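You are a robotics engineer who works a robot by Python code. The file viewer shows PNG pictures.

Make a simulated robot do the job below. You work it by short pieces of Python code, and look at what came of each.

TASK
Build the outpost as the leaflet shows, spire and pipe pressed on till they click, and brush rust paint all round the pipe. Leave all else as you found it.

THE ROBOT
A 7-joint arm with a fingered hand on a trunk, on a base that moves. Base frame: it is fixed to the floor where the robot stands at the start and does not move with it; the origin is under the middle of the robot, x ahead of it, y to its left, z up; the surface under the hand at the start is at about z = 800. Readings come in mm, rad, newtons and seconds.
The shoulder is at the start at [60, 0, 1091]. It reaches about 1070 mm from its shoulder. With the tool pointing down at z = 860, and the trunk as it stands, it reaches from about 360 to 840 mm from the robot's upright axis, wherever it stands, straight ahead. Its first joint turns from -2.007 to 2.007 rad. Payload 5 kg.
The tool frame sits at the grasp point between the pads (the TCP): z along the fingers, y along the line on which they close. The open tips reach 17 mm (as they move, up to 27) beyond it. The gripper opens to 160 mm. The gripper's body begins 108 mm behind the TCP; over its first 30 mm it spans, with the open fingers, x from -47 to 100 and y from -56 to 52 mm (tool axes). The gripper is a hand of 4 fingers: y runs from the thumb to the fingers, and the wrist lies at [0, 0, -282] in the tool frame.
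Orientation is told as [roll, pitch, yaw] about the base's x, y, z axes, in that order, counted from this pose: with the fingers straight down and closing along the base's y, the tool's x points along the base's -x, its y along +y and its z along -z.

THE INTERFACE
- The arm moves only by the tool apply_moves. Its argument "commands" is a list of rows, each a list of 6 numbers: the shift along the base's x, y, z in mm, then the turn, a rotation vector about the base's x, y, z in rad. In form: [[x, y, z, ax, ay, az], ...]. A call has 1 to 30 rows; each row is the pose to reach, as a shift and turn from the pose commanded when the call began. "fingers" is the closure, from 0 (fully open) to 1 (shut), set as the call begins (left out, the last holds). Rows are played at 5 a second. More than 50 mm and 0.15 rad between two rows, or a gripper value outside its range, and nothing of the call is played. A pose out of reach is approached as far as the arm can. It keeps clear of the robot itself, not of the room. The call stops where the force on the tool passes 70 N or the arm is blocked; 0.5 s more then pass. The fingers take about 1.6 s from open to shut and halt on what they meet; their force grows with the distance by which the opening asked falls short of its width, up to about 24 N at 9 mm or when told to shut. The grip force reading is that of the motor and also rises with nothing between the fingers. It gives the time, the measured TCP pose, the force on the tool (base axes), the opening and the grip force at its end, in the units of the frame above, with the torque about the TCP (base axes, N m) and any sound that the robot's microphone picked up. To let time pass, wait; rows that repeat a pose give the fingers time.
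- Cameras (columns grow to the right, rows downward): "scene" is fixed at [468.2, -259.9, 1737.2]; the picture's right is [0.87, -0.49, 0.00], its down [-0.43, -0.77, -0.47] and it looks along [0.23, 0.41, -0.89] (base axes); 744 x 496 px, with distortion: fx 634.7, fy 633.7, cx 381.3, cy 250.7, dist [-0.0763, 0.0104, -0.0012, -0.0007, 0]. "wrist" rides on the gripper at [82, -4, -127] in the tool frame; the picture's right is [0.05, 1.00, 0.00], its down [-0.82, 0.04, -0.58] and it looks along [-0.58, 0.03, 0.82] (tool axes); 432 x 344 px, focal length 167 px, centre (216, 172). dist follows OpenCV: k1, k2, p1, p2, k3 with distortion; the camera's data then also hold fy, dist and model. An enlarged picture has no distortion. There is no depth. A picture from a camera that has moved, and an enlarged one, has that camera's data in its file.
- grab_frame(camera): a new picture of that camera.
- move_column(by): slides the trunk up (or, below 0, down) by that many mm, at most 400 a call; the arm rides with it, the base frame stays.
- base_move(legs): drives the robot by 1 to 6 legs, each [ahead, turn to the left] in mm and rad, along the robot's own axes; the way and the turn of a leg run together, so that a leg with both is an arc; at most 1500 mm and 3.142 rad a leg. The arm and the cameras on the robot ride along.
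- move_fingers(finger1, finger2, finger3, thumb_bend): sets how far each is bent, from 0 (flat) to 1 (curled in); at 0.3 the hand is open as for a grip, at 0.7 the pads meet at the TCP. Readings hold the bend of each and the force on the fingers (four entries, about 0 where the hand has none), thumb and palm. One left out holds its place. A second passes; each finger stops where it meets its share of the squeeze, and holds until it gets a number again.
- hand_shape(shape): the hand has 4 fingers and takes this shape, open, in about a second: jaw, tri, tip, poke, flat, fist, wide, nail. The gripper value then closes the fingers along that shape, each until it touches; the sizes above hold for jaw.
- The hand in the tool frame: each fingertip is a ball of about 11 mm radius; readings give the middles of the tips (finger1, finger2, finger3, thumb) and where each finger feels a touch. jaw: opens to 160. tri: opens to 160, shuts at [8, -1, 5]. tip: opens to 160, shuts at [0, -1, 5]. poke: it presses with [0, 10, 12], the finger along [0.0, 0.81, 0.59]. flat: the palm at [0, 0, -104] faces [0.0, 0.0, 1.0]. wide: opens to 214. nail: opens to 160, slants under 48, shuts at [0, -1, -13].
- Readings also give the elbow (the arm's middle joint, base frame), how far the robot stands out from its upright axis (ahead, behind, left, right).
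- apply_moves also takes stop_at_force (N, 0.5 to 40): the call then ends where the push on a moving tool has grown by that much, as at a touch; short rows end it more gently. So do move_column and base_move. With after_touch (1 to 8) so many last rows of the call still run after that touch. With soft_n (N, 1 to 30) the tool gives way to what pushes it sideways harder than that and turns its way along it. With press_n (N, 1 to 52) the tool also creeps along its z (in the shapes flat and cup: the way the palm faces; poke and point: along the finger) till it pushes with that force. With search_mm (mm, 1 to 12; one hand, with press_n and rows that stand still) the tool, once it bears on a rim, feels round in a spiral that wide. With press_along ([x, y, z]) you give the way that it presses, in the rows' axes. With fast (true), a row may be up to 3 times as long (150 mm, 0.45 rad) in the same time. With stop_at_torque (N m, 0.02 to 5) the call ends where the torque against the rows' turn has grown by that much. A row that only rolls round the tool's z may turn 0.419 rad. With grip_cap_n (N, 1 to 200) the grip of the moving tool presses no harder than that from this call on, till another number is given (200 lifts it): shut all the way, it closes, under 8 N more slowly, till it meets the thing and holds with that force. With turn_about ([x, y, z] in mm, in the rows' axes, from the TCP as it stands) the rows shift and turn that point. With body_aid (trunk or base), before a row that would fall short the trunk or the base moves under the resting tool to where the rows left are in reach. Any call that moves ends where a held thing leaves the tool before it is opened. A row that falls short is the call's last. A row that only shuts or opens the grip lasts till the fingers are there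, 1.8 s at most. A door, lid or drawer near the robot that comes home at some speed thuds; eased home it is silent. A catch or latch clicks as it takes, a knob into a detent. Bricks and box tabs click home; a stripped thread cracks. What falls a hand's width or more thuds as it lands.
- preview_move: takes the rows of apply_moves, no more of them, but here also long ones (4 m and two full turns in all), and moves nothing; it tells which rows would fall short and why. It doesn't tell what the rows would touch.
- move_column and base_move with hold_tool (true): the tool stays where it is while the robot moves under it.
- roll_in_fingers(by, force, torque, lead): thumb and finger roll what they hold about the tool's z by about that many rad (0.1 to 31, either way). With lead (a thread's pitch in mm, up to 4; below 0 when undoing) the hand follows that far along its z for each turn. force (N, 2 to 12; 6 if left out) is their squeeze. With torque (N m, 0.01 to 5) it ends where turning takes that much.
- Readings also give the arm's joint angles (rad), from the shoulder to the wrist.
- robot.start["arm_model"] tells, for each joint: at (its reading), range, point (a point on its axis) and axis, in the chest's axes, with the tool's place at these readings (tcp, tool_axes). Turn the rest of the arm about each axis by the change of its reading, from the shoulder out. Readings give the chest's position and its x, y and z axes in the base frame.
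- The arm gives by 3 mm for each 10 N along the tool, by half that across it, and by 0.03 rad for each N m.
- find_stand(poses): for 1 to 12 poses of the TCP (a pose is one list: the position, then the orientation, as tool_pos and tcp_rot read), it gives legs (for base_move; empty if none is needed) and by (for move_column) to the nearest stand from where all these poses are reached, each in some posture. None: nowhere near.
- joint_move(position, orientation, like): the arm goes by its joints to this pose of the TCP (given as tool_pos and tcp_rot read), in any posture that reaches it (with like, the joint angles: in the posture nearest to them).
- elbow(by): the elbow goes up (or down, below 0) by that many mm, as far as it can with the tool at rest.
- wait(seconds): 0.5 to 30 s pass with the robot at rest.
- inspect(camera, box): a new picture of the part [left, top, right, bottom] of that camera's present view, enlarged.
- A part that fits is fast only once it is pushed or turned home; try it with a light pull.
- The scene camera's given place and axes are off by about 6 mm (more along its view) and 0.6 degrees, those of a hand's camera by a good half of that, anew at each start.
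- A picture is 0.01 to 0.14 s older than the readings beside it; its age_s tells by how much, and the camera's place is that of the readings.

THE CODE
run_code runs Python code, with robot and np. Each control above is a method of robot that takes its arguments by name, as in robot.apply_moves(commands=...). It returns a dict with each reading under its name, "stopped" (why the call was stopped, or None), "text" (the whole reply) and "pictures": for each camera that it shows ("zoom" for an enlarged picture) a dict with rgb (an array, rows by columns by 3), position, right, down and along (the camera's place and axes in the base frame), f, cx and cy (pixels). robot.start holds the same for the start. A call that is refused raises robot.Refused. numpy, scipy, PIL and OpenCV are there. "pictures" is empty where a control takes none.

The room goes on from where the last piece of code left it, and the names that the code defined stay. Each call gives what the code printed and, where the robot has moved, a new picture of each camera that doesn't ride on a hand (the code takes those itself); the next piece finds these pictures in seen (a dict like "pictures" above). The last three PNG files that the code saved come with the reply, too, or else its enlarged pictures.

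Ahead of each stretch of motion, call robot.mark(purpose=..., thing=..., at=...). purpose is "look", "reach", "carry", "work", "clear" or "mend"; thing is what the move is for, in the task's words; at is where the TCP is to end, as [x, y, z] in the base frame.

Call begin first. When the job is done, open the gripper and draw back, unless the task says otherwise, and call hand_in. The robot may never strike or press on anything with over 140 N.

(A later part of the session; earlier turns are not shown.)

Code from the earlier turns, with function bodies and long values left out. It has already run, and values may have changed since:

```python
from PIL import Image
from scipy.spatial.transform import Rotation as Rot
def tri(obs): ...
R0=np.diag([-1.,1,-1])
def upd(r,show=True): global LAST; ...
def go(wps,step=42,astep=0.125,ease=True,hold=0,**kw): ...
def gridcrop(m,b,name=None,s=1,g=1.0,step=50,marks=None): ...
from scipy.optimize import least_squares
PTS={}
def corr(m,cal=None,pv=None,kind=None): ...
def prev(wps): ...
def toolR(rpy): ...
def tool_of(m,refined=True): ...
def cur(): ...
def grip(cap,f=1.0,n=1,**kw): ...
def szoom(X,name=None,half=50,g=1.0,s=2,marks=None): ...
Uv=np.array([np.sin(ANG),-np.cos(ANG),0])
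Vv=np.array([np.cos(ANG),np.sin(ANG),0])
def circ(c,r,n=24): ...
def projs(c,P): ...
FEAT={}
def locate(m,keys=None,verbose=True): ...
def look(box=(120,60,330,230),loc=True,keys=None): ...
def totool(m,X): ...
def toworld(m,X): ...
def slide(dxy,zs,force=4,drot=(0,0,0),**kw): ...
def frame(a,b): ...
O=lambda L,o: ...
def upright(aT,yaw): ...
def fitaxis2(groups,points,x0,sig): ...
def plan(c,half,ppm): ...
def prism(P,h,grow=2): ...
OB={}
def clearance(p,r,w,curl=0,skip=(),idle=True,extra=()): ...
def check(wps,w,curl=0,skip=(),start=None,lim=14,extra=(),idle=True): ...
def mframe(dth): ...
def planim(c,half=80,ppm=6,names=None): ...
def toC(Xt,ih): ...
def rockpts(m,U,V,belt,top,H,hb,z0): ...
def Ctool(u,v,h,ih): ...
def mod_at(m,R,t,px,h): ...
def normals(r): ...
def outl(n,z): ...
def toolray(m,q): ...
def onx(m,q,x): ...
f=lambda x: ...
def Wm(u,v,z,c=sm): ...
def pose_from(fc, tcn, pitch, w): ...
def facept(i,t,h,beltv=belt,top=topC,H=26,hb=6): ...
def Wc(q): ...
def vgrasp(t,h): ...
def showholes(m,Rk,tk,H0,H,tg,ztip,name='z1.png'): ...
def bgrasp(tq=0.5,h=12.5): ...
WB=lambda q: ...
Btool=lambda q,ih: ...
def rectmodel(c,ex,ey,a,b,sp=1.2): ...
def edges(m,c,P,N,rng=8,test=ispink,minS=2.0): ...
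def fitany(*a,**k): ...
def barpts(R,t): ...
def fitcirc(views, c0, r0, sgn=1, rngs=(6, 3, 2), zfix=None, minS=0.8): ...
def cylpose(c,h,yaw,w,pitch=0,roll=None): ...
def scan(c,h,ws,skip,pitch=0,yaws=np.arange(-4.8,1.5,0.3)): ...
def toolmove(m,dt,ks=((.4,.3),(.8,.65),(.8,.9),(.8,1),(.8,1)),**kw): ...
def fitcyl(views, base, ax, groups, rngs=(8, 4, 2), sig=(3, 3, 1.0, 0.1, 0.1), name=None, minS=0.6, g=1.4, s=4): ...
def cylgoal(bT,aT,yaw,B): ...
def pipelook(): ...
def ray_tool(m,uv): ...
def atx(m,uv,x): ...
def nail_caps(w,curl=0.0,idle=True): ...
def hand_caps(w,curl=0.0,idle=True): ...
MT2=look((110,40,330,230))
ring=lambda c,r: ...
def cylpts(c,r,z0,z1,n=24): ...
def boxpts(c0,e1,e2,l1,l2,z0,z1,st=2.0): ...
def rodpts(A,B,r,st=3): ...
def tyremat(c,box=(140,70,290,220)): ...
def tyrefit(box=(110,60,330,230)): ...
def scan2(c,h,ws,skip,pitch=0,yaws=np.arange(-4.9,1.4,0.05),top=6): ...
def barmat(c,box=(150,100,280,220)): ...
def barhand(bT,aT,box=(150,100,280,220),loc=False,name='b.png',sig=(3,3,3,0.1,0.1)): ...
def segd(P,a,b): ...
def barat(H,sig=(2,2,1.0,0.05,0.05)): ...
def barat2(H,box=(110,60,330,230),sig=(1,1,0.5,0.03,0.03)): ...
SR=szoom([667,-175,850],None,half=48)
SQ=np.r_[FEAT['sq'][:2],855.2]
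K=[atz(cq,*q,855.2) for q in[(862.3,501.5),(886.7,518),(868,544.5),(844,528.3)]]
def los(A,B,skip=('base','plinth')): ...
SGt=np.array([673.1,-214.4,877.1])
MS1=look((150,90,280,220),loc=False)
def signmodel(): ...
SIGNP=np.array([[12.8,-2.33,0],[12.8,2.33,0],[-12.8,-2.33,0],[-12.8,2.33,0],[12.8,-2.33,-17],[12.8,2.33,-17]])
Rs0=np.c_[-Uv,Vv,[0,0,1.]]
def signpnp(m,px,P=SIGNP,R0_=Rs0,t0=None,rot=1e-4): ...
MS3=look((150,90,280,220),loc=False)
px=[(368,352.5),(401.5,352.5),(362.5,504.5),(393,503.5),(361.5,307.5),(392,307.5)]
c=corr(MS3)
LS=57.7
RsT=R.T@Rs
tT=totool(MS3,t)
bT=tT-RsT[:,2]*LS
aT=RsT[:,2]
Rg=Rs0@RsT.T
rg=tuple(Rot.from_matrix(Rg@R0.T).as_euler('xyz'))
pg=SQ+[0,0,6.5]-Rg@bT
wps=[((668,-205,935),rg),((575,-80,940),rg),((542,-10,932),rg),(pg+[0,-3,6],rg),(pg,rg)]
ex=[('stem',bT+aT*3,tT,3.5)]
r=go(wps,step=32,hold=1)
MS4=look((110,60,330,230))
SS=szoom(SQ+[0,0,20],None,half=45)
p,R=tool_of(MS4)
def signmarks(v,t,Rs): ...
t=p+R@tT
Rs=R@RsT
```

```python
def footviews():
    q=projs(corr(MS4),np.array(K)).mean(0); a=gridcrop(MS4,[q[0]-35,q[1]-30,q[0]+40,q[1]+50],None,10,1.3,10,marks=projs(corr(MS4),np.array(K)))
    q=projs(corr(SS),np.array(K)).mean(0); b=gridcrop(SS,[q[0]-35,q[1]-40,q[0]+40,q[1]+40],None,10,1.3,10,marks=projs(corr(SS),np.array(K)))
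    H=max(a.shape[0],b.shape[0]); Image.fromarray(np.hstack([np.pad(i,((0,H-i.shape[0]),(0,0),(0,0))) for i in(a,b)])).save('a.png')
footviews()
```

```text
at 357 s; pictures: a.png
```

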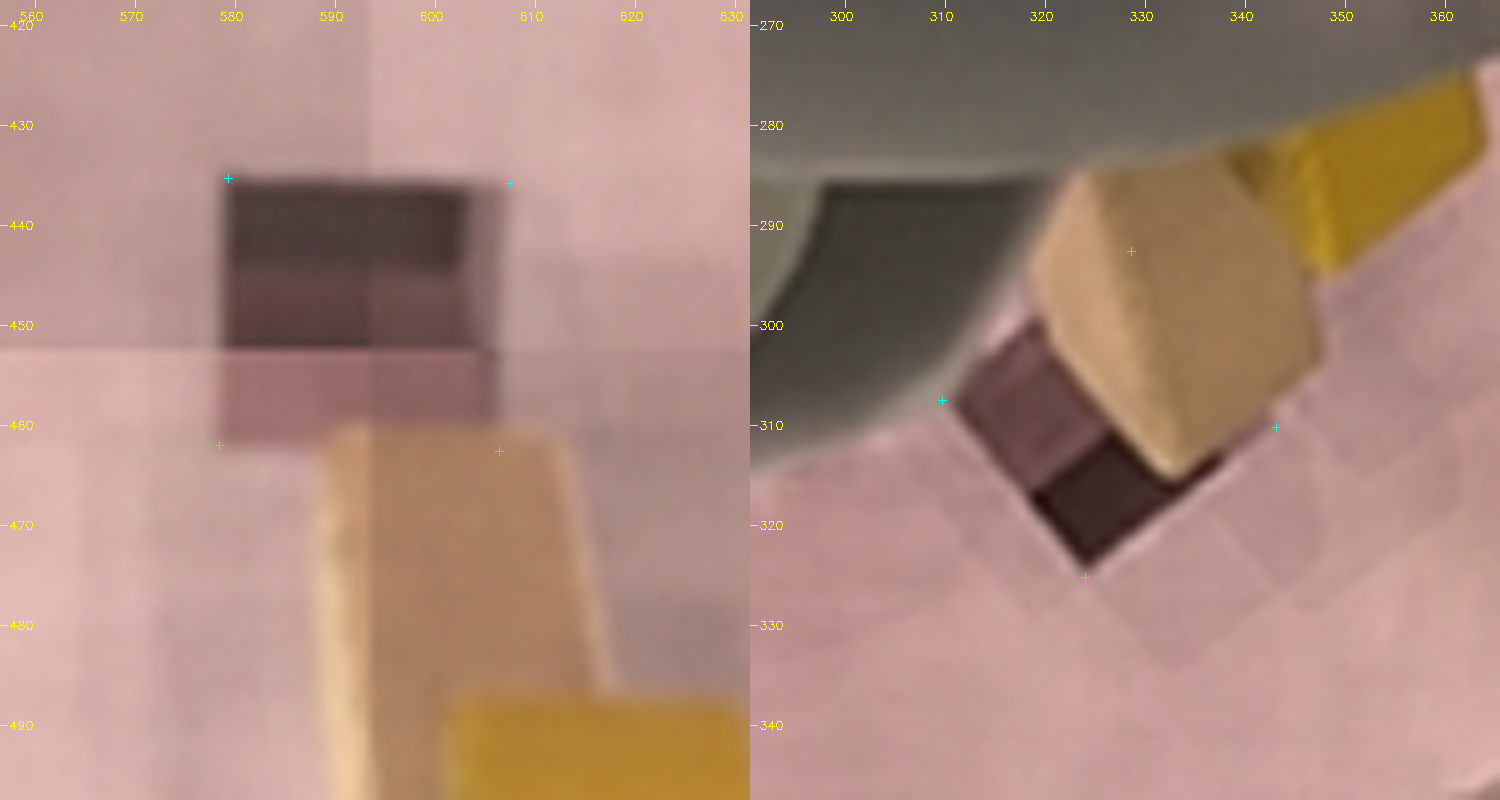

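```python
def footfit(w_px,s_px,woff=(0,0),soff=(0,0),hs=2.42):
    cw,cs=corr(MS4),corr(SS); p,R=tool_of(MS4); Rs=R@RsT
    Pw=np.array([[hs,-hs,0],[hs,hs,0]])@Rs.T; Ps=np.array([[hs,-hs,0],[-hs,-hs,0],[-hs,hs,0]])@Rs.T
    f=lambda X:np.r_[(projs(cw,Pw+X)+woff-np.array(w_px)).ravel()/4.8,(projs(cs,Ps+X)+soff-np.array(s_px)).ravel()/4.1]
    s=least_squares(f,p+R@bT); print('foot',np.round(s.x,2).tolist(),'res',np.round(s.fun,2).tolist(),'tool',np.round(totool(MS4,s.x),2).tolist(),'err',np.round(SQ-s.x,2).tolist()); return s.x
X=footfit([(588.5,460),(613.3,460.2)],[(319.8,300.5),(332.8,316.3),(348.8,303.3)],woff=(-0.2,0.2),soff=(0.2,-0.2))
```

```text
foot [545.62, 19.77, 862.37] res [0.12, -0.01, 0.05, 0.04, 0.0, 0.12, -0.1, -0.04, -0.06, 0.01] tool [-3.55, -5.72, 56.21] err [-1.77, 1.84, -7.17]
at 357 s; pictures: none, as the robot has not moved
```

```python
bT=totool(MS4,X); e=(SQ-X)[:2]*0.7
r=upd(robot.apply_moves(commands=[[float(e[0]*k),float(e[1]*k),-z,0,0,0] for k,z in((.6,1.7),(1,3.5),(1,4.8),(1,4.8))],stop_at_force=3))
def footlook():
    global MS4,SS
    MS4=look((110,60,330,230)); SS=szoom(SQ+[0,0,20],None,half=45); locate(SS); p,R=tool_of(MS4); print('err by hand',np.round(SQ-(p+R@bT),2).tolist()); footviews()
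footlook()
```

```text
t 357.5 pos [544.1, 22.9, 910.4] rot [0.081, 0.055, -1.381] F [0.6, -0.5, -0.4] w 0.0 ff [0.1, 5.7, 0.1, 0.0, 5.7, 0.0] stop None
    ['touch: [-, [0.3, 0.7, 5.9], -, [0.0, -3.7, 5.2]]', "joints allow a turn about the tool's z of: [5.411, -2.443]"]
locate n 15 med 0.17 pv [ 0.6 -0.5  2. ] [-0.9 -0.8  0.3]
locate n 15 med 0.09 pv [ 0.1 -0.   0. ] [-0.1 -1.1 -0.3]
err by hand [-0.44, 0.03, -1.32]
at 358 s; pictures: scene, a.png
```

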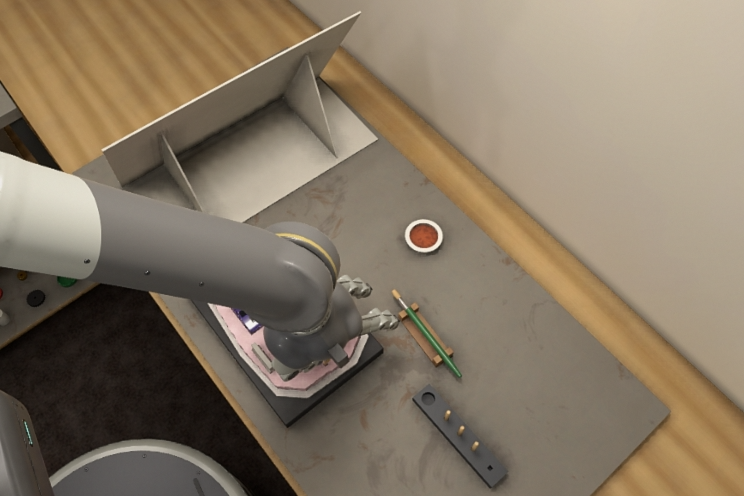

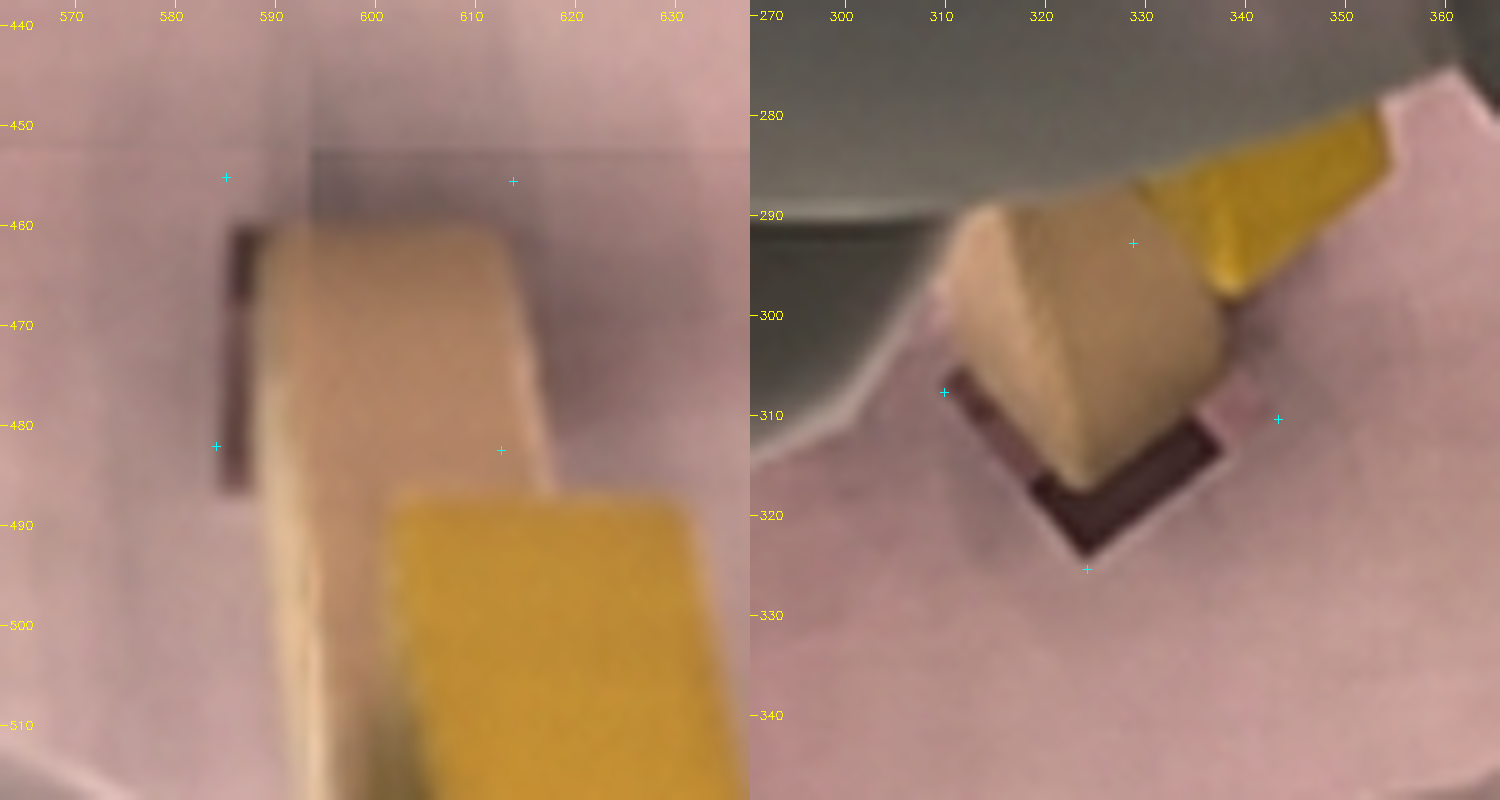

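```python
X=footfit([(588.5,460),(613.3,460.2)],[(310.5,302),(323.8,318.3),(339.2,305)],woff=(0.3,4.7),soff=(0.1,-0.5))
```

```text
foot [543.99, 22.41, 856.38] res [0.09, -0.01, 0.03, 0.03, 0.04, 0.18, -0.16, -0.13, 0.01, 0.01] tool [-2.68, -5.87, 56.38] err [-0.14, -0.81, -1.18]
at 358 s; pictures: none, as the robot has not moved
```

```python
r=slide((-0.15,-0.6),[0,0.8,1.8,3,5,7.5,10,12,13.5],force=2.5); normals(r)
footlook()
```

```text
t 359.9 pos [546.3, 24.0, 898.6] rot [0.081, 0.055, -1.381] F [-0.3, -0.8, -0.5] w 0.0 ff [0.0, 5.8, 0.1, 0.0, 5.8, 0.1] stop stopped in row 9: the force on the tool changed by as much as was asked; the commanded pose now lies on the row's line, as far along as the tool got
    ['touch: [-, [0.6, 0.7, 6.7], -, [0.0, -4.1, 4.2]]', "joints allow a turn about the tool's z of: [5.411, -3.142]", "stopped in row 9: the force on the tool changed by as much as was asked; the commanded pose now lies on the row's line, as far along as the tool got"]
  tip 1 len 8.3 side 6 down -5
  tip 3 len 9.9 side 1 down 2
locate n 9 med 0.32 pv [1.2 0.7 0.5] [ 0.5 -0.6  0.5]
locate n 9 med 0.06 pv [ 0. -0. -0.] [-0.2 -0.3 -0.1]
err by hand [-0.67, -0.69, 11.44]
at 360 s; pictures: scene, a.png
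```

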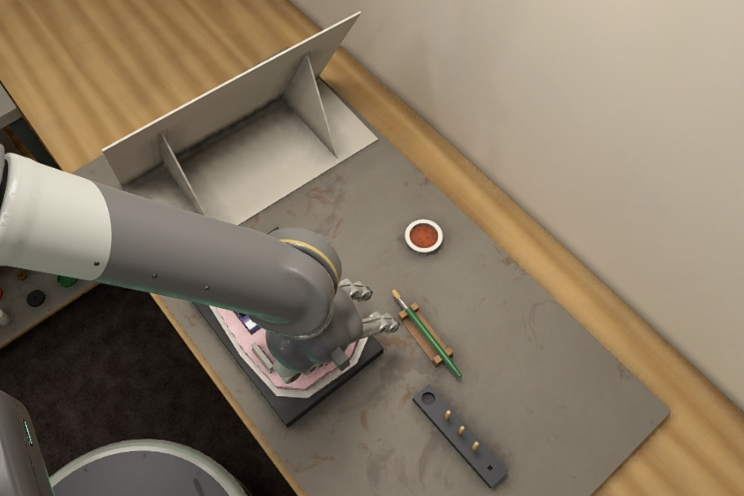

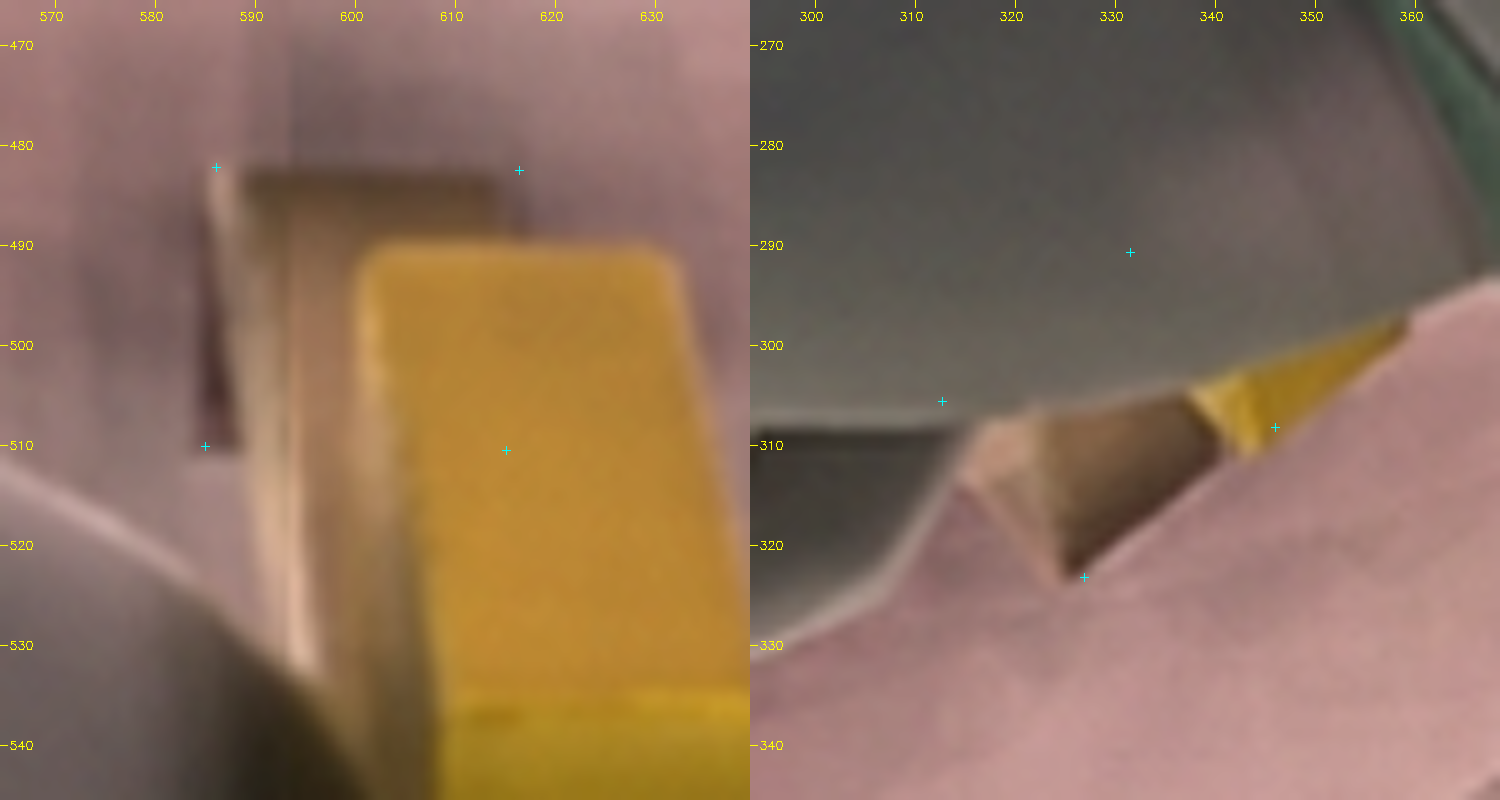

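```python
robot.mark(purpose='clear',thing='sign',at=[546,20,930])
r=upd(robot.apply_moves(commands=[[0,0,0,0,0,0]],fingers=0.89)); print(r['fingertips'])
m=look((150,90,280,220),loc=False); gridcrop(m,[200,150,600,550],'a.png',2,1.5,20)
OB['sign']=np.vstack([boxpts(SQ-Uv*12.8-Vv*2.3,Uv,Vv,25.6,4.6,885,902.5),cylpts(SQ,2.5,855,885,8)])
cs=corr(SR)
PT=[]
x=fitcirc([SR,MS1],np.array(PTS['p3t']),2.0,sgn=-1,rngs=(4,2,1.5),minS=0.3); zp=x[2]
for k in('p1t','p2t','p3t'): PT.append(fitcirc([SR],np.r_[PTS[k][:2],zp],2.0,sgn=-1,rngs=(5,3,1.5),zfix=zp,minS=0.3))
gridcrop(MS1,[330,50,430,180],'b.png',7,1.2,10,marks=projs(corr(MS1),np.vstack([circ(x[:3],x[3],12)[0],circ(x[:3]-[0,0,1.2],2.8,12)[0],circ(np.r_[x[:2],828.5],2.8,12)[0]])))
c=corr(MT2); gridcrop(MT2,[715,330,795,410],'c.png',9,1.3,10,marks=projs(c,np.vstack([circ(np.r_[FEAT['h1'][:2],z],3.25,12)[0] for z in(855.2,844.2)])))
```

```text
t 361.4 pos [546.3, 24.0, 898.8] rot [0.081, 0.055, -1.381] F [0.6, -0.5, 0.2] w 17.3 ff [0.0, 0.1, 0.0, 0.0, 0.0, 0.0] stop None
    ['mean force: [-0.04, -0.02, -0.17]', "joints allow a turn about the tool's z of: [5.411, -3.142]"]
[[30.0, 113.3, -5.2], [-0.3, 18.7, 6.3], [-29.7, 123.2, -14.6], [-0.4, -21.9, 4.3]]
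circle [666.99, -180.78, 869.05, 2.37] n [46, 40] med 0.06
circle [656.62, -125.94, 869.05, 2.37] n [47] med 0.06
circle [661.8, -153.37, 869.05, 2.36] n [46] med 0.05
circle [666.97, -180.76, 869.05, 2.38] n [47] med 0.05
at 361 s; pictures: scene, a.png, b.png, c.png
```

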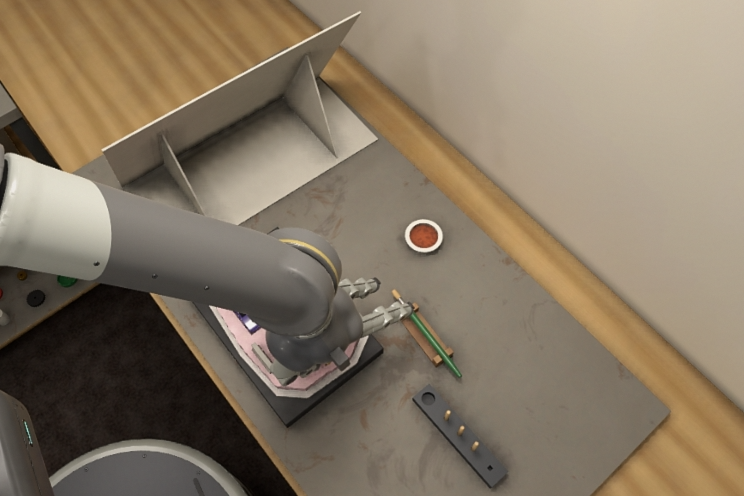

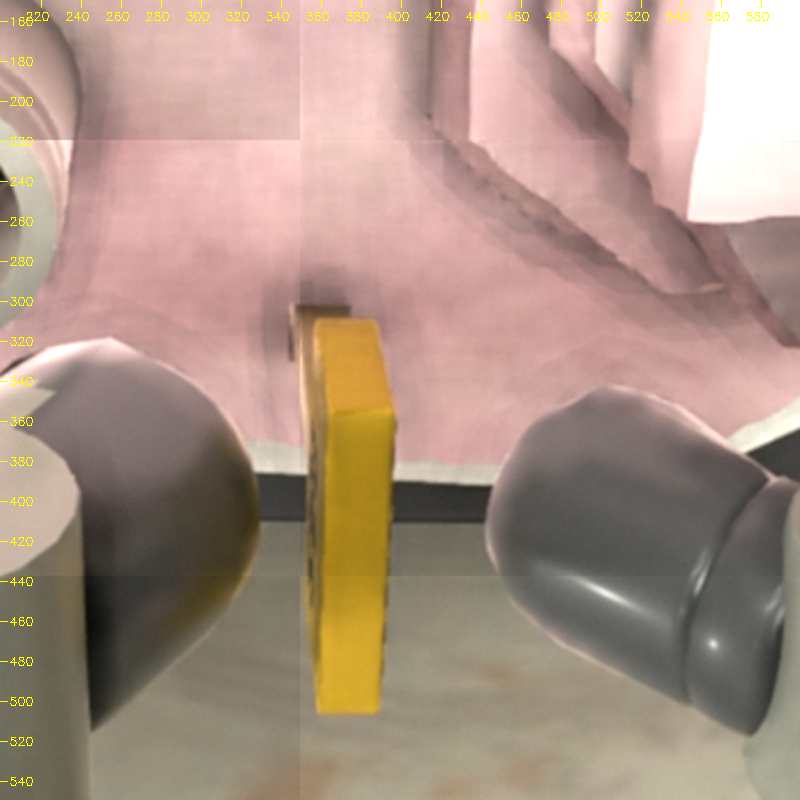

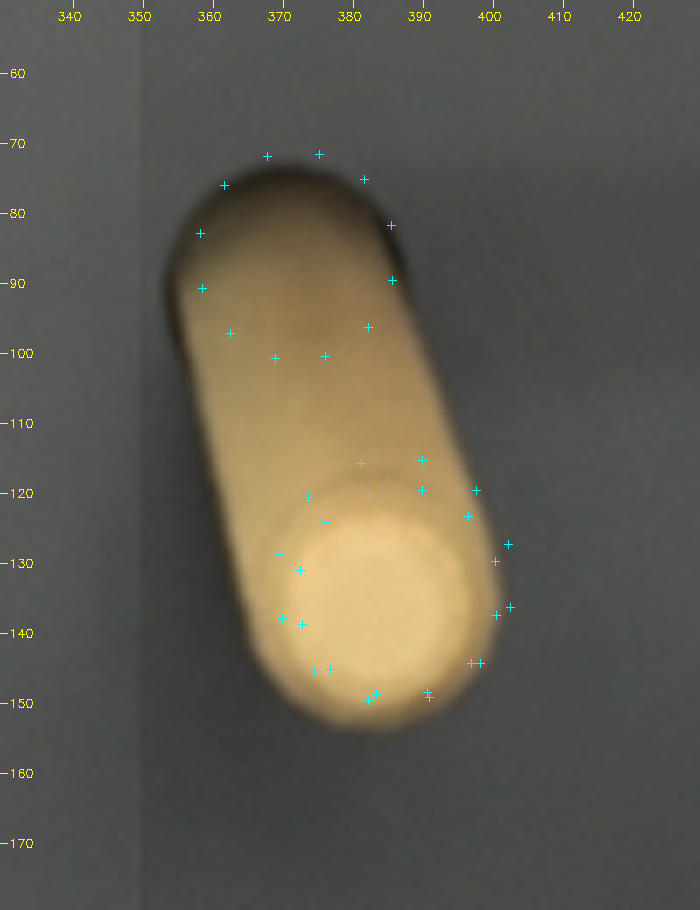

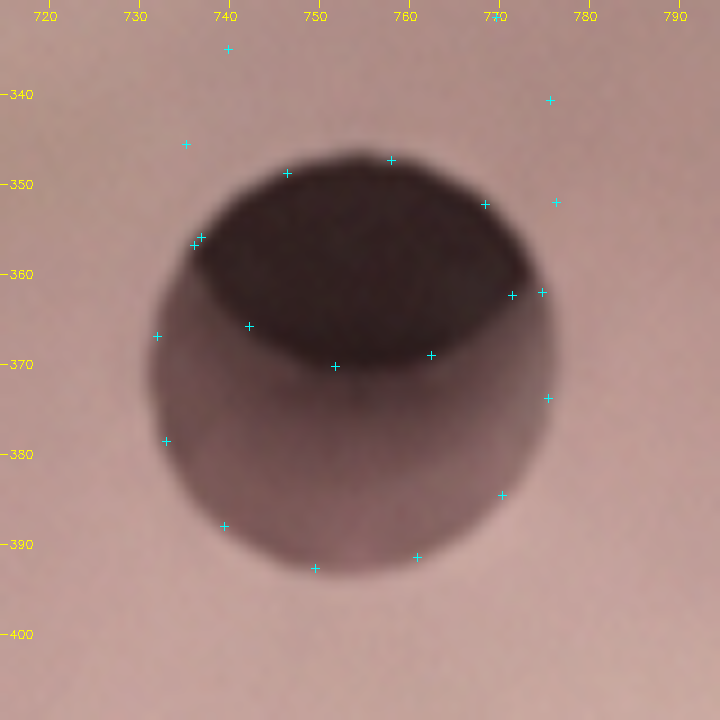

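```python
HS={k:np.r_[FEAT[k][:2],855.2] for k in('h1','h2','h3')}
PTOP={k:np.r_[PTS[k+'t'][:2],867.0] for k in('p1','p2','p3')}; print(PTOP)
tmp=[]
for h in('h3','h2','h1'):
    print(h)
    for yaw in(-1.6,-1.385,-1.2,-1.0):
        rp=(0.08,0,yaw); p=HS[h]+[0,0,30.5]-toolR(rp)@np.array([0,-1.4,5]); cl={}
        for w,cu in((2,1.65),(16,0)):
            for n,v in clearance(p,rp,w,cu).items():
                if n not in cl or v[0]<cl[n][0]: cl[n]=v
        print('  ',yaw,[(n,round(float(v[0]),1),v[1]) for n,v in sorted(cl.items(),key=lambda kv:kv[1][0])[:3]])
    OB[h]=cylpts(HS[h],3,855,892,10); tmp.append(h)
for h in tmp: del OB[h]
rg=(0.085,0,-1.385); pg=PTOP['p1']-[0,0,6]-toolR(rg)@np.array([0,-1.4,5]); p,r_=cur()
wps=[(p+[0,-1,30],r_),((575,-35,935),(0.083,0.03,-1.385)),((645,-118,915),rg),(pg+[0,0,26],rg)]
check(wps+[(pg,rg)],17,0,lim=25)
robot.mark(purpose='reach',thing='first post',at=[657,-126,866])
r=go(wps,step=30,hold=1); print(r['fingertips'])
MP=look((150,90,280,220),loc=False); gridcrop(MP,[250,150,550,500],'a.png',2.8,1.2,20,marks=projs(corr(MP),[PTOP['p1'],PTOP['p1']-[0,0,38.5]]))
```

```text
{'p1': array([ 657.3, -125.6,  867. ]), 'p2': array([ 662.2, -153.3,  867. ]), 'p3': array([ 667.5, -180.7,  867. ])}
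h3
   -1.6 [('tyre2', 5.9, 'thtip'), ('tpost', 8.6, 'thtip'), ('tyre1', 12.9, 'thtip')]
   -1.385 [('tyre2', 6.0, 'thtip'), ('tpost', 8.8, 'thtip'), ('rockB', 11.8, 'thtip')]
   -1.2 [('tyre2', 7.1, 'thtip'), ('rockB', 8.4, 'thtip'), ('slab', 9.5, 'thtip')]
   -1.0 [('rockB', 4.9, 'thtip'), ('slab', 6.9, 'thtip'), ('tyre2', 9.0, 'thtip')]
h2
   -1.6 [('tyre2', 9.2, 'thtip'), ('h3', 9.8, 'f2tip'), ('tpost', 14.0, 'thtip')]
   -1.385 [('tyre2', 6.3, 'thtip'), ('tpost', 10.4, 'thtip'), ('tyre1', 12.3, 'thnail')]
   -1.2 [('tyre2', 4.7, 'thtip'), ('tpost', 7.9, 'thtip'), ('tyre1', 11.3, 'thnail')]
   -1.0 [('tyre2', 3.6, 'thtip'), ('tpost', 6.3, 'thtip'), ('tyre1', 11.2, 'thtip')]
h1
   -1.6 [('h2', 4.2, 'f2tip'), ('green', 6.6, 'thtip'), ('base', 15.0, 'thnail')]
   -1.385 [('green', 5.8, 'thtip'), ('h2', 8.0, 'f2tip'), ('base', 15.0, 'thnail')]
   -1.2 [('green', 6.0, 'thtip'), ('h2', 10.6, 'f2tip'), ('base', 15.0, 'thnail')]
   -1.0 [('green', 7.1, 'thtip'), ('h2', 12.8, 'f2tip'), ('tyre2', 13.7, 'thtip')]
clear: {'post1': (4.2, 'thtip', [658, -125, 874]), 'sign': (5.0, 'f2tip', [544, 22, 908]), 'pipe': (7.3, 'thtip', [544, 22, 908]), 'rockD': (12.1, 'f2tip', [544, 22, 908]), 'rack': (16.5, 'thnail', [658, -125, 866]), 'post2': (18.8, 'thtip', [658, -125, 874]), 'rockA': (19.1, 'f2tip', [544, 22, 908]), 'tower': (20.0, 'idlep30', [544, 22, 908]), 'slab': (21.2, 'f2tip', [544, 22, 908])}
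t 363.9 pos [659.1, -124.4, 891.9] rot [0.087, 0.001, -1.388] F [0.0, -0.1, 0.0] w 17.3 ff [0.1, 0.0, 0.0, 0.0, 0.0, 0.1] stop None
    ["joints allow a turn about the tool's z of: [5.411, -2.793]"]
[[29.7, 124.3, -14.9], [-0.3, 18.7, 6.3], [-30.2, 124.9, -15.0], [-0.4, -21.1, 4.1]]
at 364 s; pictures: scene, a.png
```

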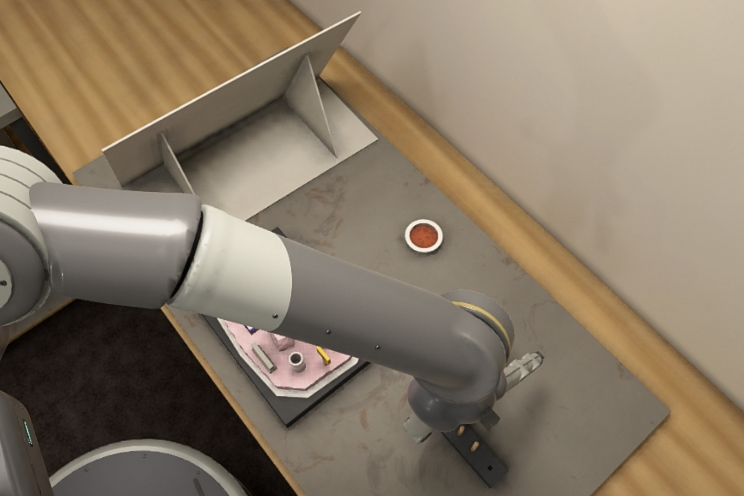

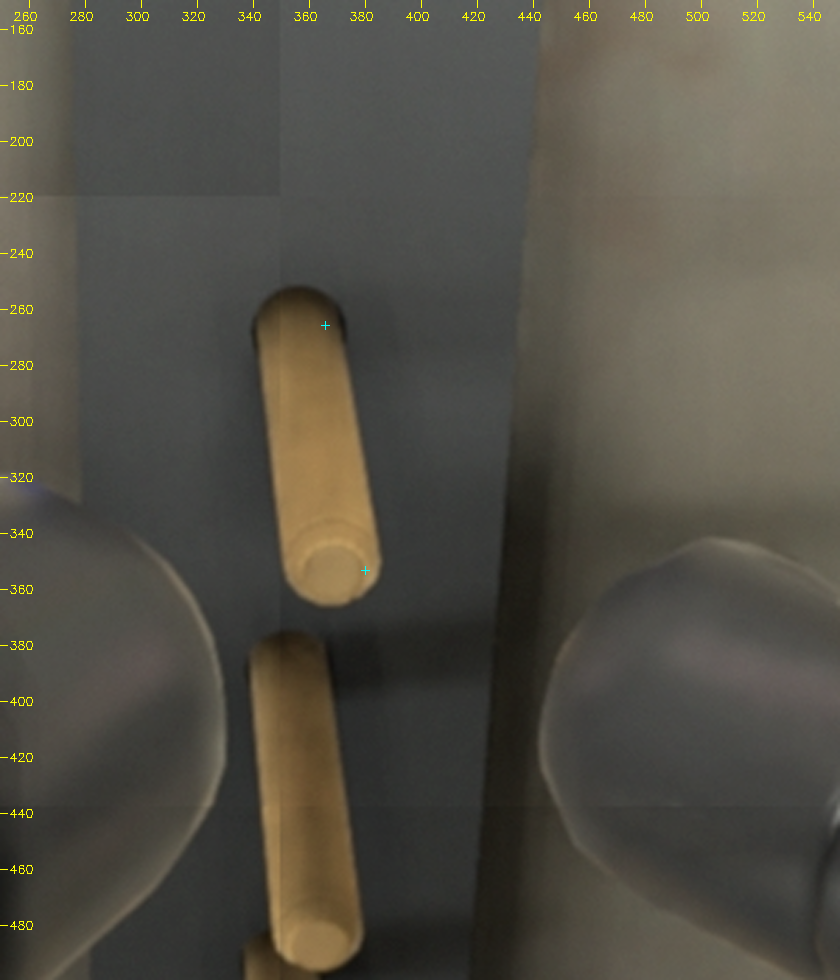

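```python
def pnp_t(m,P,px):
    c=corr(m); P=np.array(P,float); f=lambda x:np.r_[(projs(c,P+x)-np.array(px)).ravel(),x/5]
    s=least_squares(f,np.zeros(3)); print('shift',np.round(s.x,2).tolist(),'rms %.2f'%np.sqrt(np.mean(s.fun[:-3]**2))); return s.x
PTOP={'p1':np.array([656.75,-125.85,867]),'p2':np.array([661.95,-153.3,867]),'p3':np.array([667.1,-180.75,867])}
dn=np.array([0,0,38.5])
s=pnp_t(MP,[PTOP['p1'],PTOP['p1']-dn,PTOP['p2'],PTOP['p2']-dn],[(368.5,354),(356.5,267.5),(363.5,486),(353.5,390)])
g=totool(MP,PTOP['p1']+s-[0,0,6]); print(g)
p,R=tool_of(MP); d=R@(g-np.array([-0.3,-1.5,5])); print(d); d[0]-=0.8
def down(d,ks=((.4,.25),(.7,.55),(.75,.8),(.75,.93),(.75,.97),(.75,.97))):
    return upd(robot.apply_moves(commands=[[float(x) for x in np.r_[d[:2]*k,d[2]*q,0,0,0]] for k,q in ks],stop_at_force=3))
r=down(d)
MP=look((150,90,280,220),loc=False); gridcrop(MP,[280,250,500,600],'a.png',2.8,1.2,20,marks=projs(corr(MP),[toworld(MP,[-0.3,-1.5+.085*6,-1])]))
```

```text
shift [-1.02, -1.33, -1.82] rms 0.99
[-2.1 -4.2 32.5]
[  0.1  -1.8 -27.6]
t 365.6 pos [659.4, -125.6, 864.9] rot [0.087, -0.001, -1.388] F [0.4, -0.5, 0.2] w 17.3 ff [0.0, 0.1, 0.0, 0.0, 0.0, 0.0] stop None
    ["joints allow a turn about the tool's z of: [5.236, -2.793]"]
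at 366 s; pictures: scene, a.png
```

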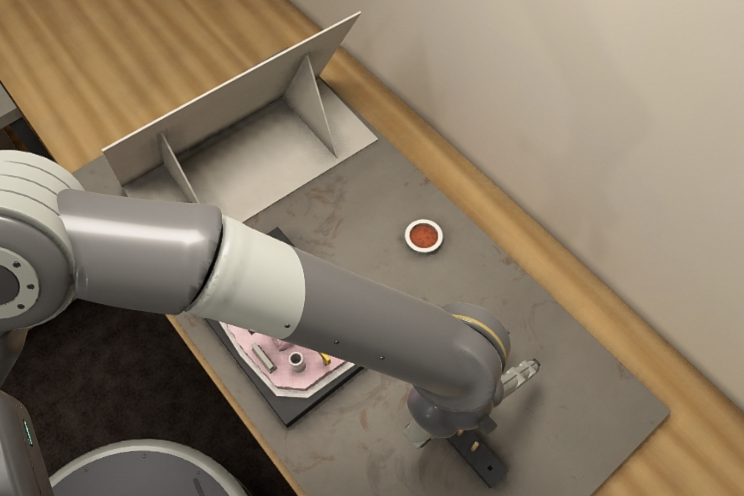

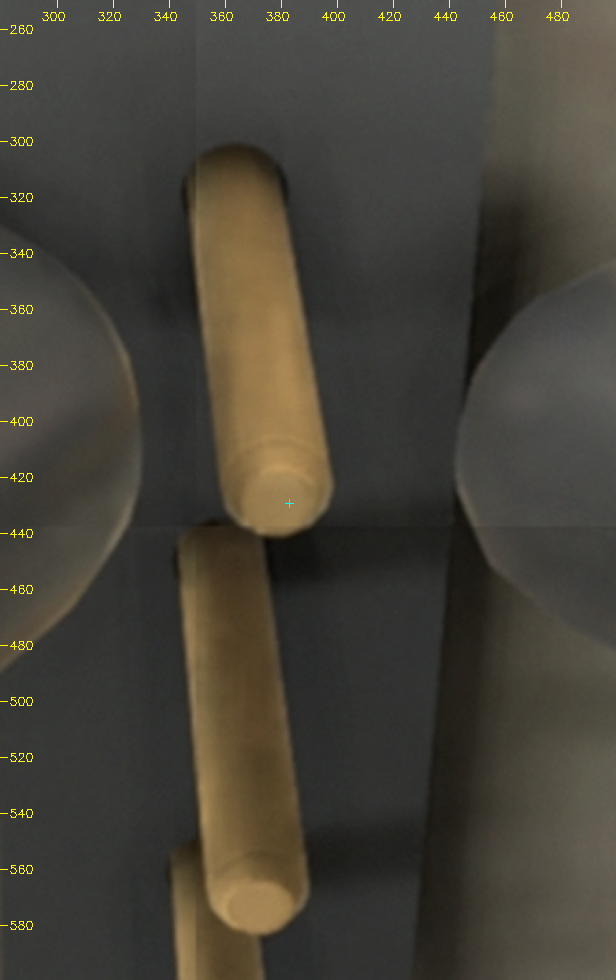

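```python
s=pnp_t(MP,[PTOP['p1'],PTOP['p1']-dn,PTOP['p2'],PTOP['p2']-dn],[(379.5,429),(363.5,318),(372,573),(359.5,451)])
g=totool(MP,PTOP['p1']+s-[0,0,6]); print(np.round(g,2))
if abs(g[0]+0.2)<1.0 and abs(g[1]+1.6)<1.2:
    r=grip(6); normals(r)
    assert r['finger forces'][1]>1.5
    robot.mark(purpose='carry',thing='first post',at=[568,191,891])
    r=upd(robot.apply_moves(commands=[[0,0,z,0,0,0] for z in(3,7,12,17,22)],stop_at_force=4)); normals(r); print(r['fingertips'])
    MP=look((150,90,280,220),loc=False); gridcrop(MP,[300,220,460,480],'a.png',3.8,1.4,10)
```

```text
shift [-0.29, -0.87, -1.42] rms 1.05
[-0.2 -2.1  4.6]
t 367.1 pos [659.3, -125.6, 865.1] rot [0.087, -0.001, -1.388] F [0.2, 0.3, -1.0] w 2.2 ff [0.0, 4.9, 0.0, 0.0, 5.1, 0.1] stop None
    ['mean force: [-0.17, -0.12, 0.24]', 'touch: [-, [1.1, 4.3, 5.3], -, [1.0, -3.5, 5.0]]', "joints allow a turn about the tool's z of: [5.236, -2.793]"]
   grip 5.8 [[30.6, 113.1, -4.8], [0.2, 11.9, 5.5], [-30.3, 112.6, -5.2], [-0.4, -13.1, 4.4]] [0.12, 0.69, 0.12, 0.7]
  tip 1 len 7.7 side 7 down -1
  tip 3 len 9.7 side 8 down 4
t 368.6 pos [657.9, -125.8, 886.6] rot [0.089, -0.001, -1.388] F [0.2, -0.9, -0.5] w 1.5 ff [0.0, 5.4, 0.0, 0.1, 5.3, 0.0] stop None
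    ['touch: [-, [1.2, 2.5, 6.1], -, [1.6, -3.1, 4.6]]', "joints allow a turn about the tool's z of: [5.411, -2.793]"]
  tip 1 len 9.5 side 6 down 4
  tip 3 len 10.2 side 11 down 1
[[30.5, 94.8, 3.9], [0.2, 11.9, 5.5], [-30.2, 97.9, 2.8], [-0.4, -13.1, 4.4]]
at 369 s; pictures: scene, a.png
```

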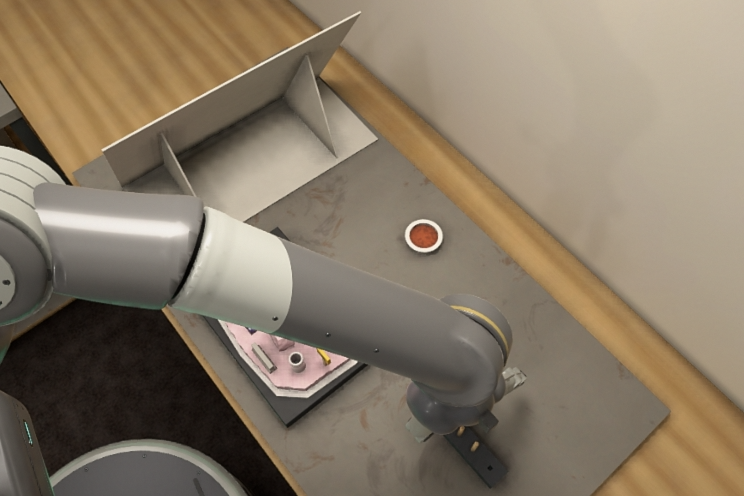

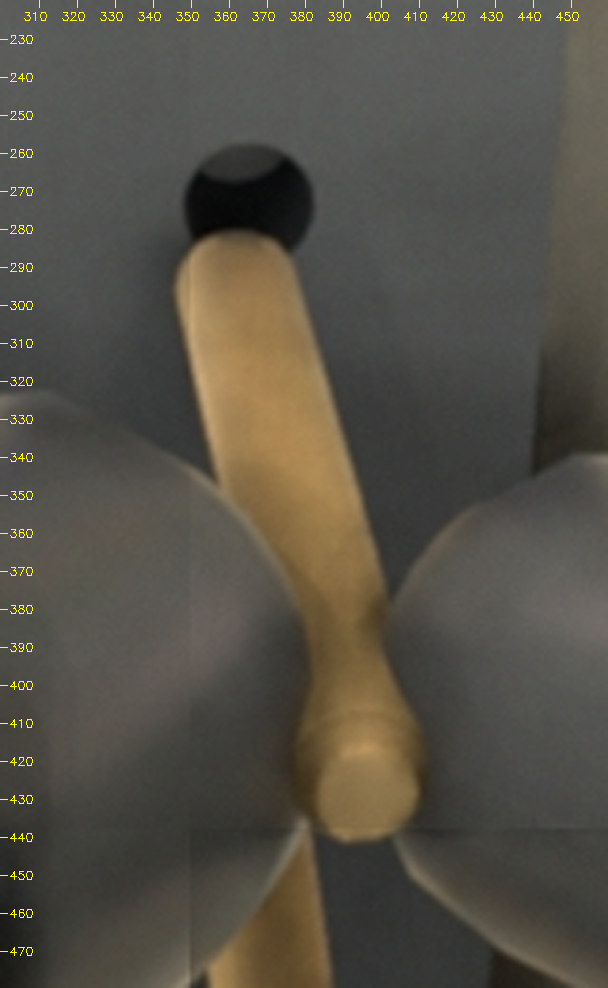

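```python
LP=47.6
def postT(m,top,foot,zt=-1.4):
    o,d=ray_tool(m,top); T=o+d*(zt-o[2])/d[2]
    o,d=ray_tool(m,foot); d=d/np.linalg.norm(d); b=(T-o)@d; s=b+np.sqrt((LP-1)**2-np.linalg.norm(o+d*b-T)**2); F=o+d*s
    a=(T-F)/np.linalg.norm(T-F); F=F-a; print('top',np.round(T,2).tolist(),'foot',np.round(F,2).tolist(),'axis',np.round(a,3).tolist()); return F,a
bT,aT=postT(MP,(396.5,427.5),(362,295.5))
def topost(h,yaw,hz=7):
    pg,rg=cylgoal(bT,aT,yaw,HS[h]+[0,0,hz]); p,r_=cur(); print(pg,rg)
    top=960 if h!='h3' else 935
    wps=[(p+[6,6,30],r_),((700,-60,940),rg),((710,100,950),rg),((680,pg[1]-15,top),rg),((pg[0]+35,pg[1]+8,top-5),rg),(pg+[4,1,32 if h!='h3' else 18],rg),(pg+[0,0,8],rg),(pg,rg)]
    check(wps,2,1.65,skip=('post1','post2','post3')[:{'h3':1,'h2':2,'h1':3}[h]],lim=22,extra=[('post',bT+aT*3,bT+aT*45,3)]); print(prev(wps)); return wps
wps=topost('h3',-1.45)
```

```text
top [0.37, 1.03, -1.4] foot [0.75, -5.52, 45.74] axis [-0.008, 0.138, -0.99]
[566.3 190.1 908.3] (np.float64(0.13816908400879094), np.float64(-0.008032256246594854), -1.45)
clear: {'base': (7.2, 'post', [566, 190, 908]), 'rockB': (18.4, 'thtip', [566, 190, 908]), 'rack': (19.4, 'post', [658, -125, 894])}
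every row is in reach
at 369 s; pictures: scene
```

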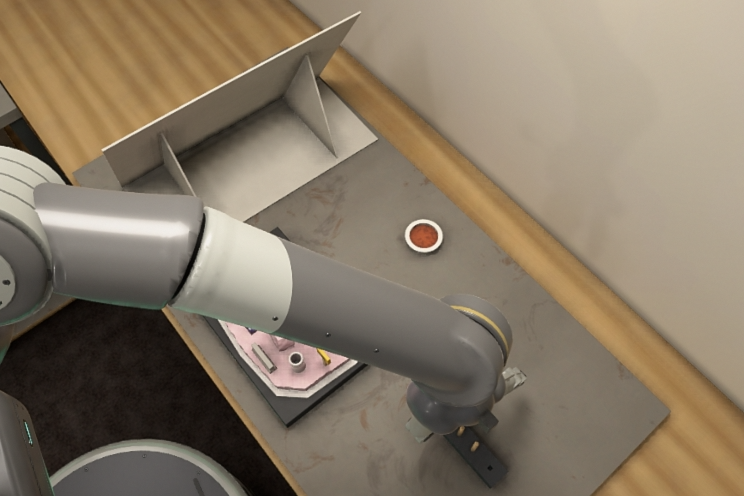

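```python
r=go(wps,step=34,hold=1); normals(r)
assert r['stopped'] is None
def postlook(h):
    global MW,SS
    MW=look((110,60,330,230)); SS=szoom(HS[h]+[0,0,15],None,half=45); locate(SS); p,R=tool_of(MW); F=p+R@bT; a=R@aT
    print('err by hand',np.round(HS[h]-F,2).tolist()); ims=[]
    for v in(MW,SS):
        mk=projs(corr(v),np.vstack([circ(HS[h],3.33,8)[0],[F+a,F+a*LP]])); lo=mk.min(0)-[25,15]; hi=mk.max(0)+[25,25]
        ims.append(gridcrop(v,[*lo,*hi],None,5,1.2,10,marks=mk))
    H=max(i.shape[0] for i in ims); Image.fromarray(np.hstack([np.pad(i,((0,H-i.shape[0]),(0,0),(0,0))) for i in ims])).save('a.png')
postlook('h3')
```

```text
t 372.5 pos [564.2, 191.1, 910.9] rot [0.133, -0.011, -1.454] F [0.7, 0.4, -0.1] w 1.5 ff [0.0, 5.4, 0.0, 0.0, 5.3, 0.0] stop None
    ['touch: [-, [1.8, 3.7, 5.0], -, [1.4, -3.0, 5.3]]', "joints allow a turn about the tool's z of: [4.538, -3.665]"]
  tip 1 len 8.4 side 11 down -3
  tip 3 len 10.3 side 10 down 5
locate n 108 med 0.24 pv [-0.8 -0.  -0.1] [-0.1  0.1  7.1]
locate n 25 med 0.26 pv [ 0.  0. -0.] [-0.3 -1.3  2. ]
err by hand [2.42, 0.67, -9.62]
at 372 s; pictures: scene, a.png
```

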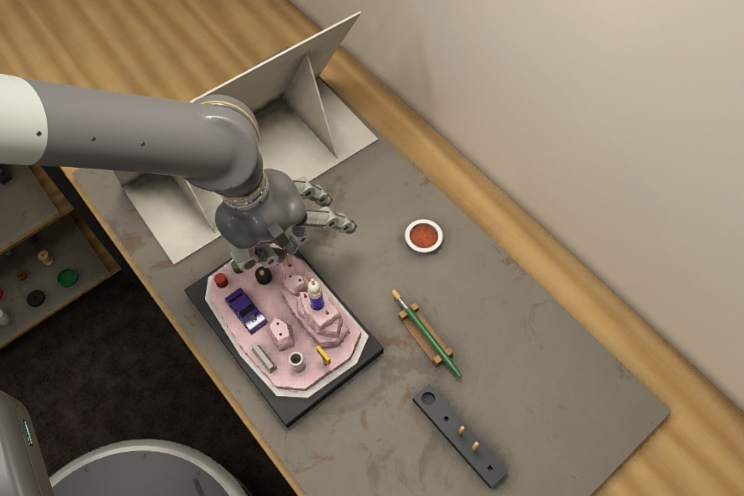

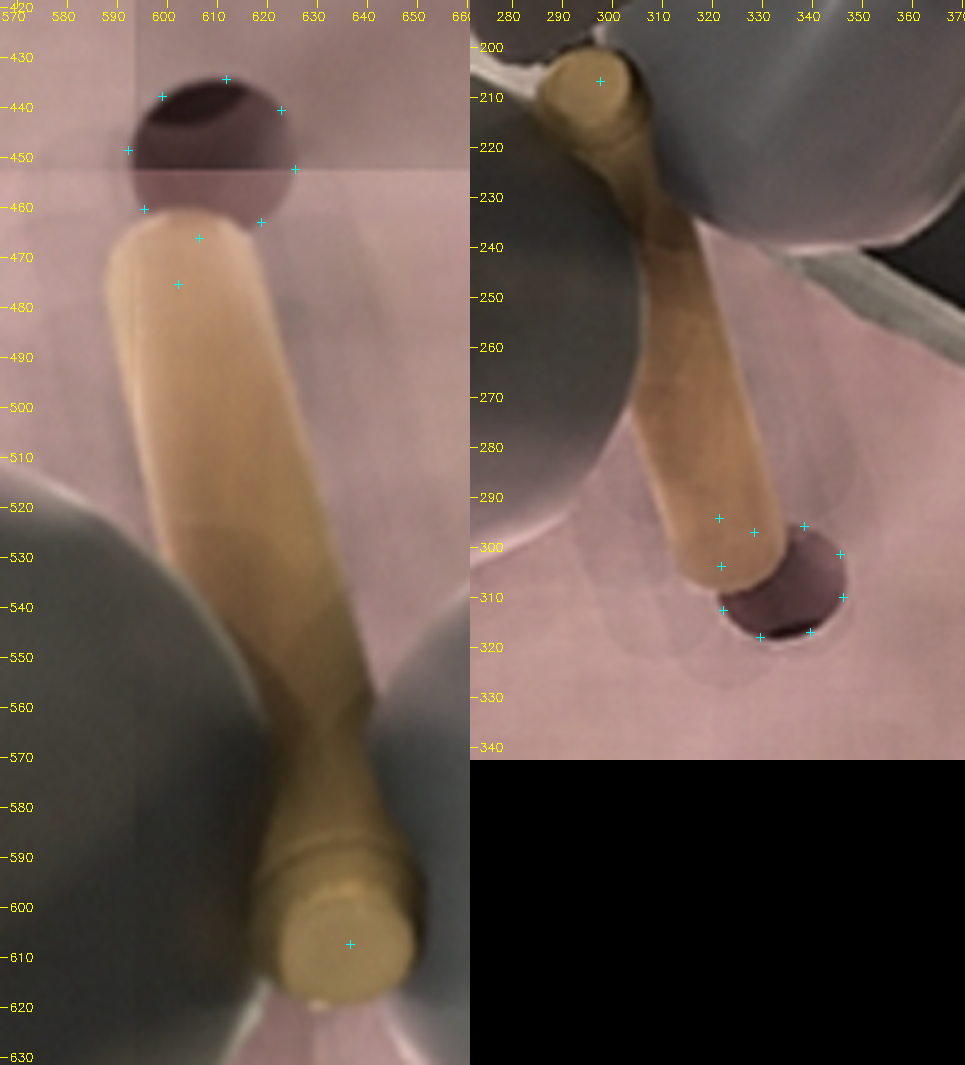

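```python
cw,cs=corr(MW),corr(SS)
Ft,e1=tri([(cw,602.5,475.3),(cs,323.4,298.6)]); Tp,e2=tri([(cw,636,607.5),(cs,295.5,207.5)]); print(Ft,e1,Tp,e2,np.linalg.norm(Tp-Ft))
a=(Tp-Ft)/np.linalg.norm(Tp-Ft); LP=np.linalg.norm(Tp-Ft)+1
GP=[(1.0,3.0,-1,'near'),(LP,2.05,-1,'all')]
def postfit(h,F0,a0,rngs=(3,2,1.5),G=None):
    global bT,aT
    b,a=fitcyl([MW,SS],F0,a0,G or GP,rngs=rngs,sig=(1,1,1,0.03,0.03),name='b.png',minS=0.3,g=1.3)
    p,R=tool_of(MW); bT=totool(MW,b); aT=a@R; print('in tool',np.round(bT,2).tolist(),np.round(aT,3).tolist(),'err',np.round(HS[h]-b,2).tolist()); return b,a
b,a=postfit('h3',Ft-a,a)
```

```text
[564.9 189.3 864.4] [np.float64(0.11981959362752624), np.float64(0.11981959362779454)] [564.5 190.1 912.5] [np.float64(0.20312686967398372), np.float64(0.20312686967410268)] 48.17976674751141
cyl base [565.09, 189.3, 863.3] tilt [-11.6  16.8] n [19, 43, 14, 43] med 0.09
in tool [0.12, -5.39, 47.3] [0.008, 0.124, -0.992] err [2.01, 1.27, -8.1]
at 372 s; pictures: b.png
```

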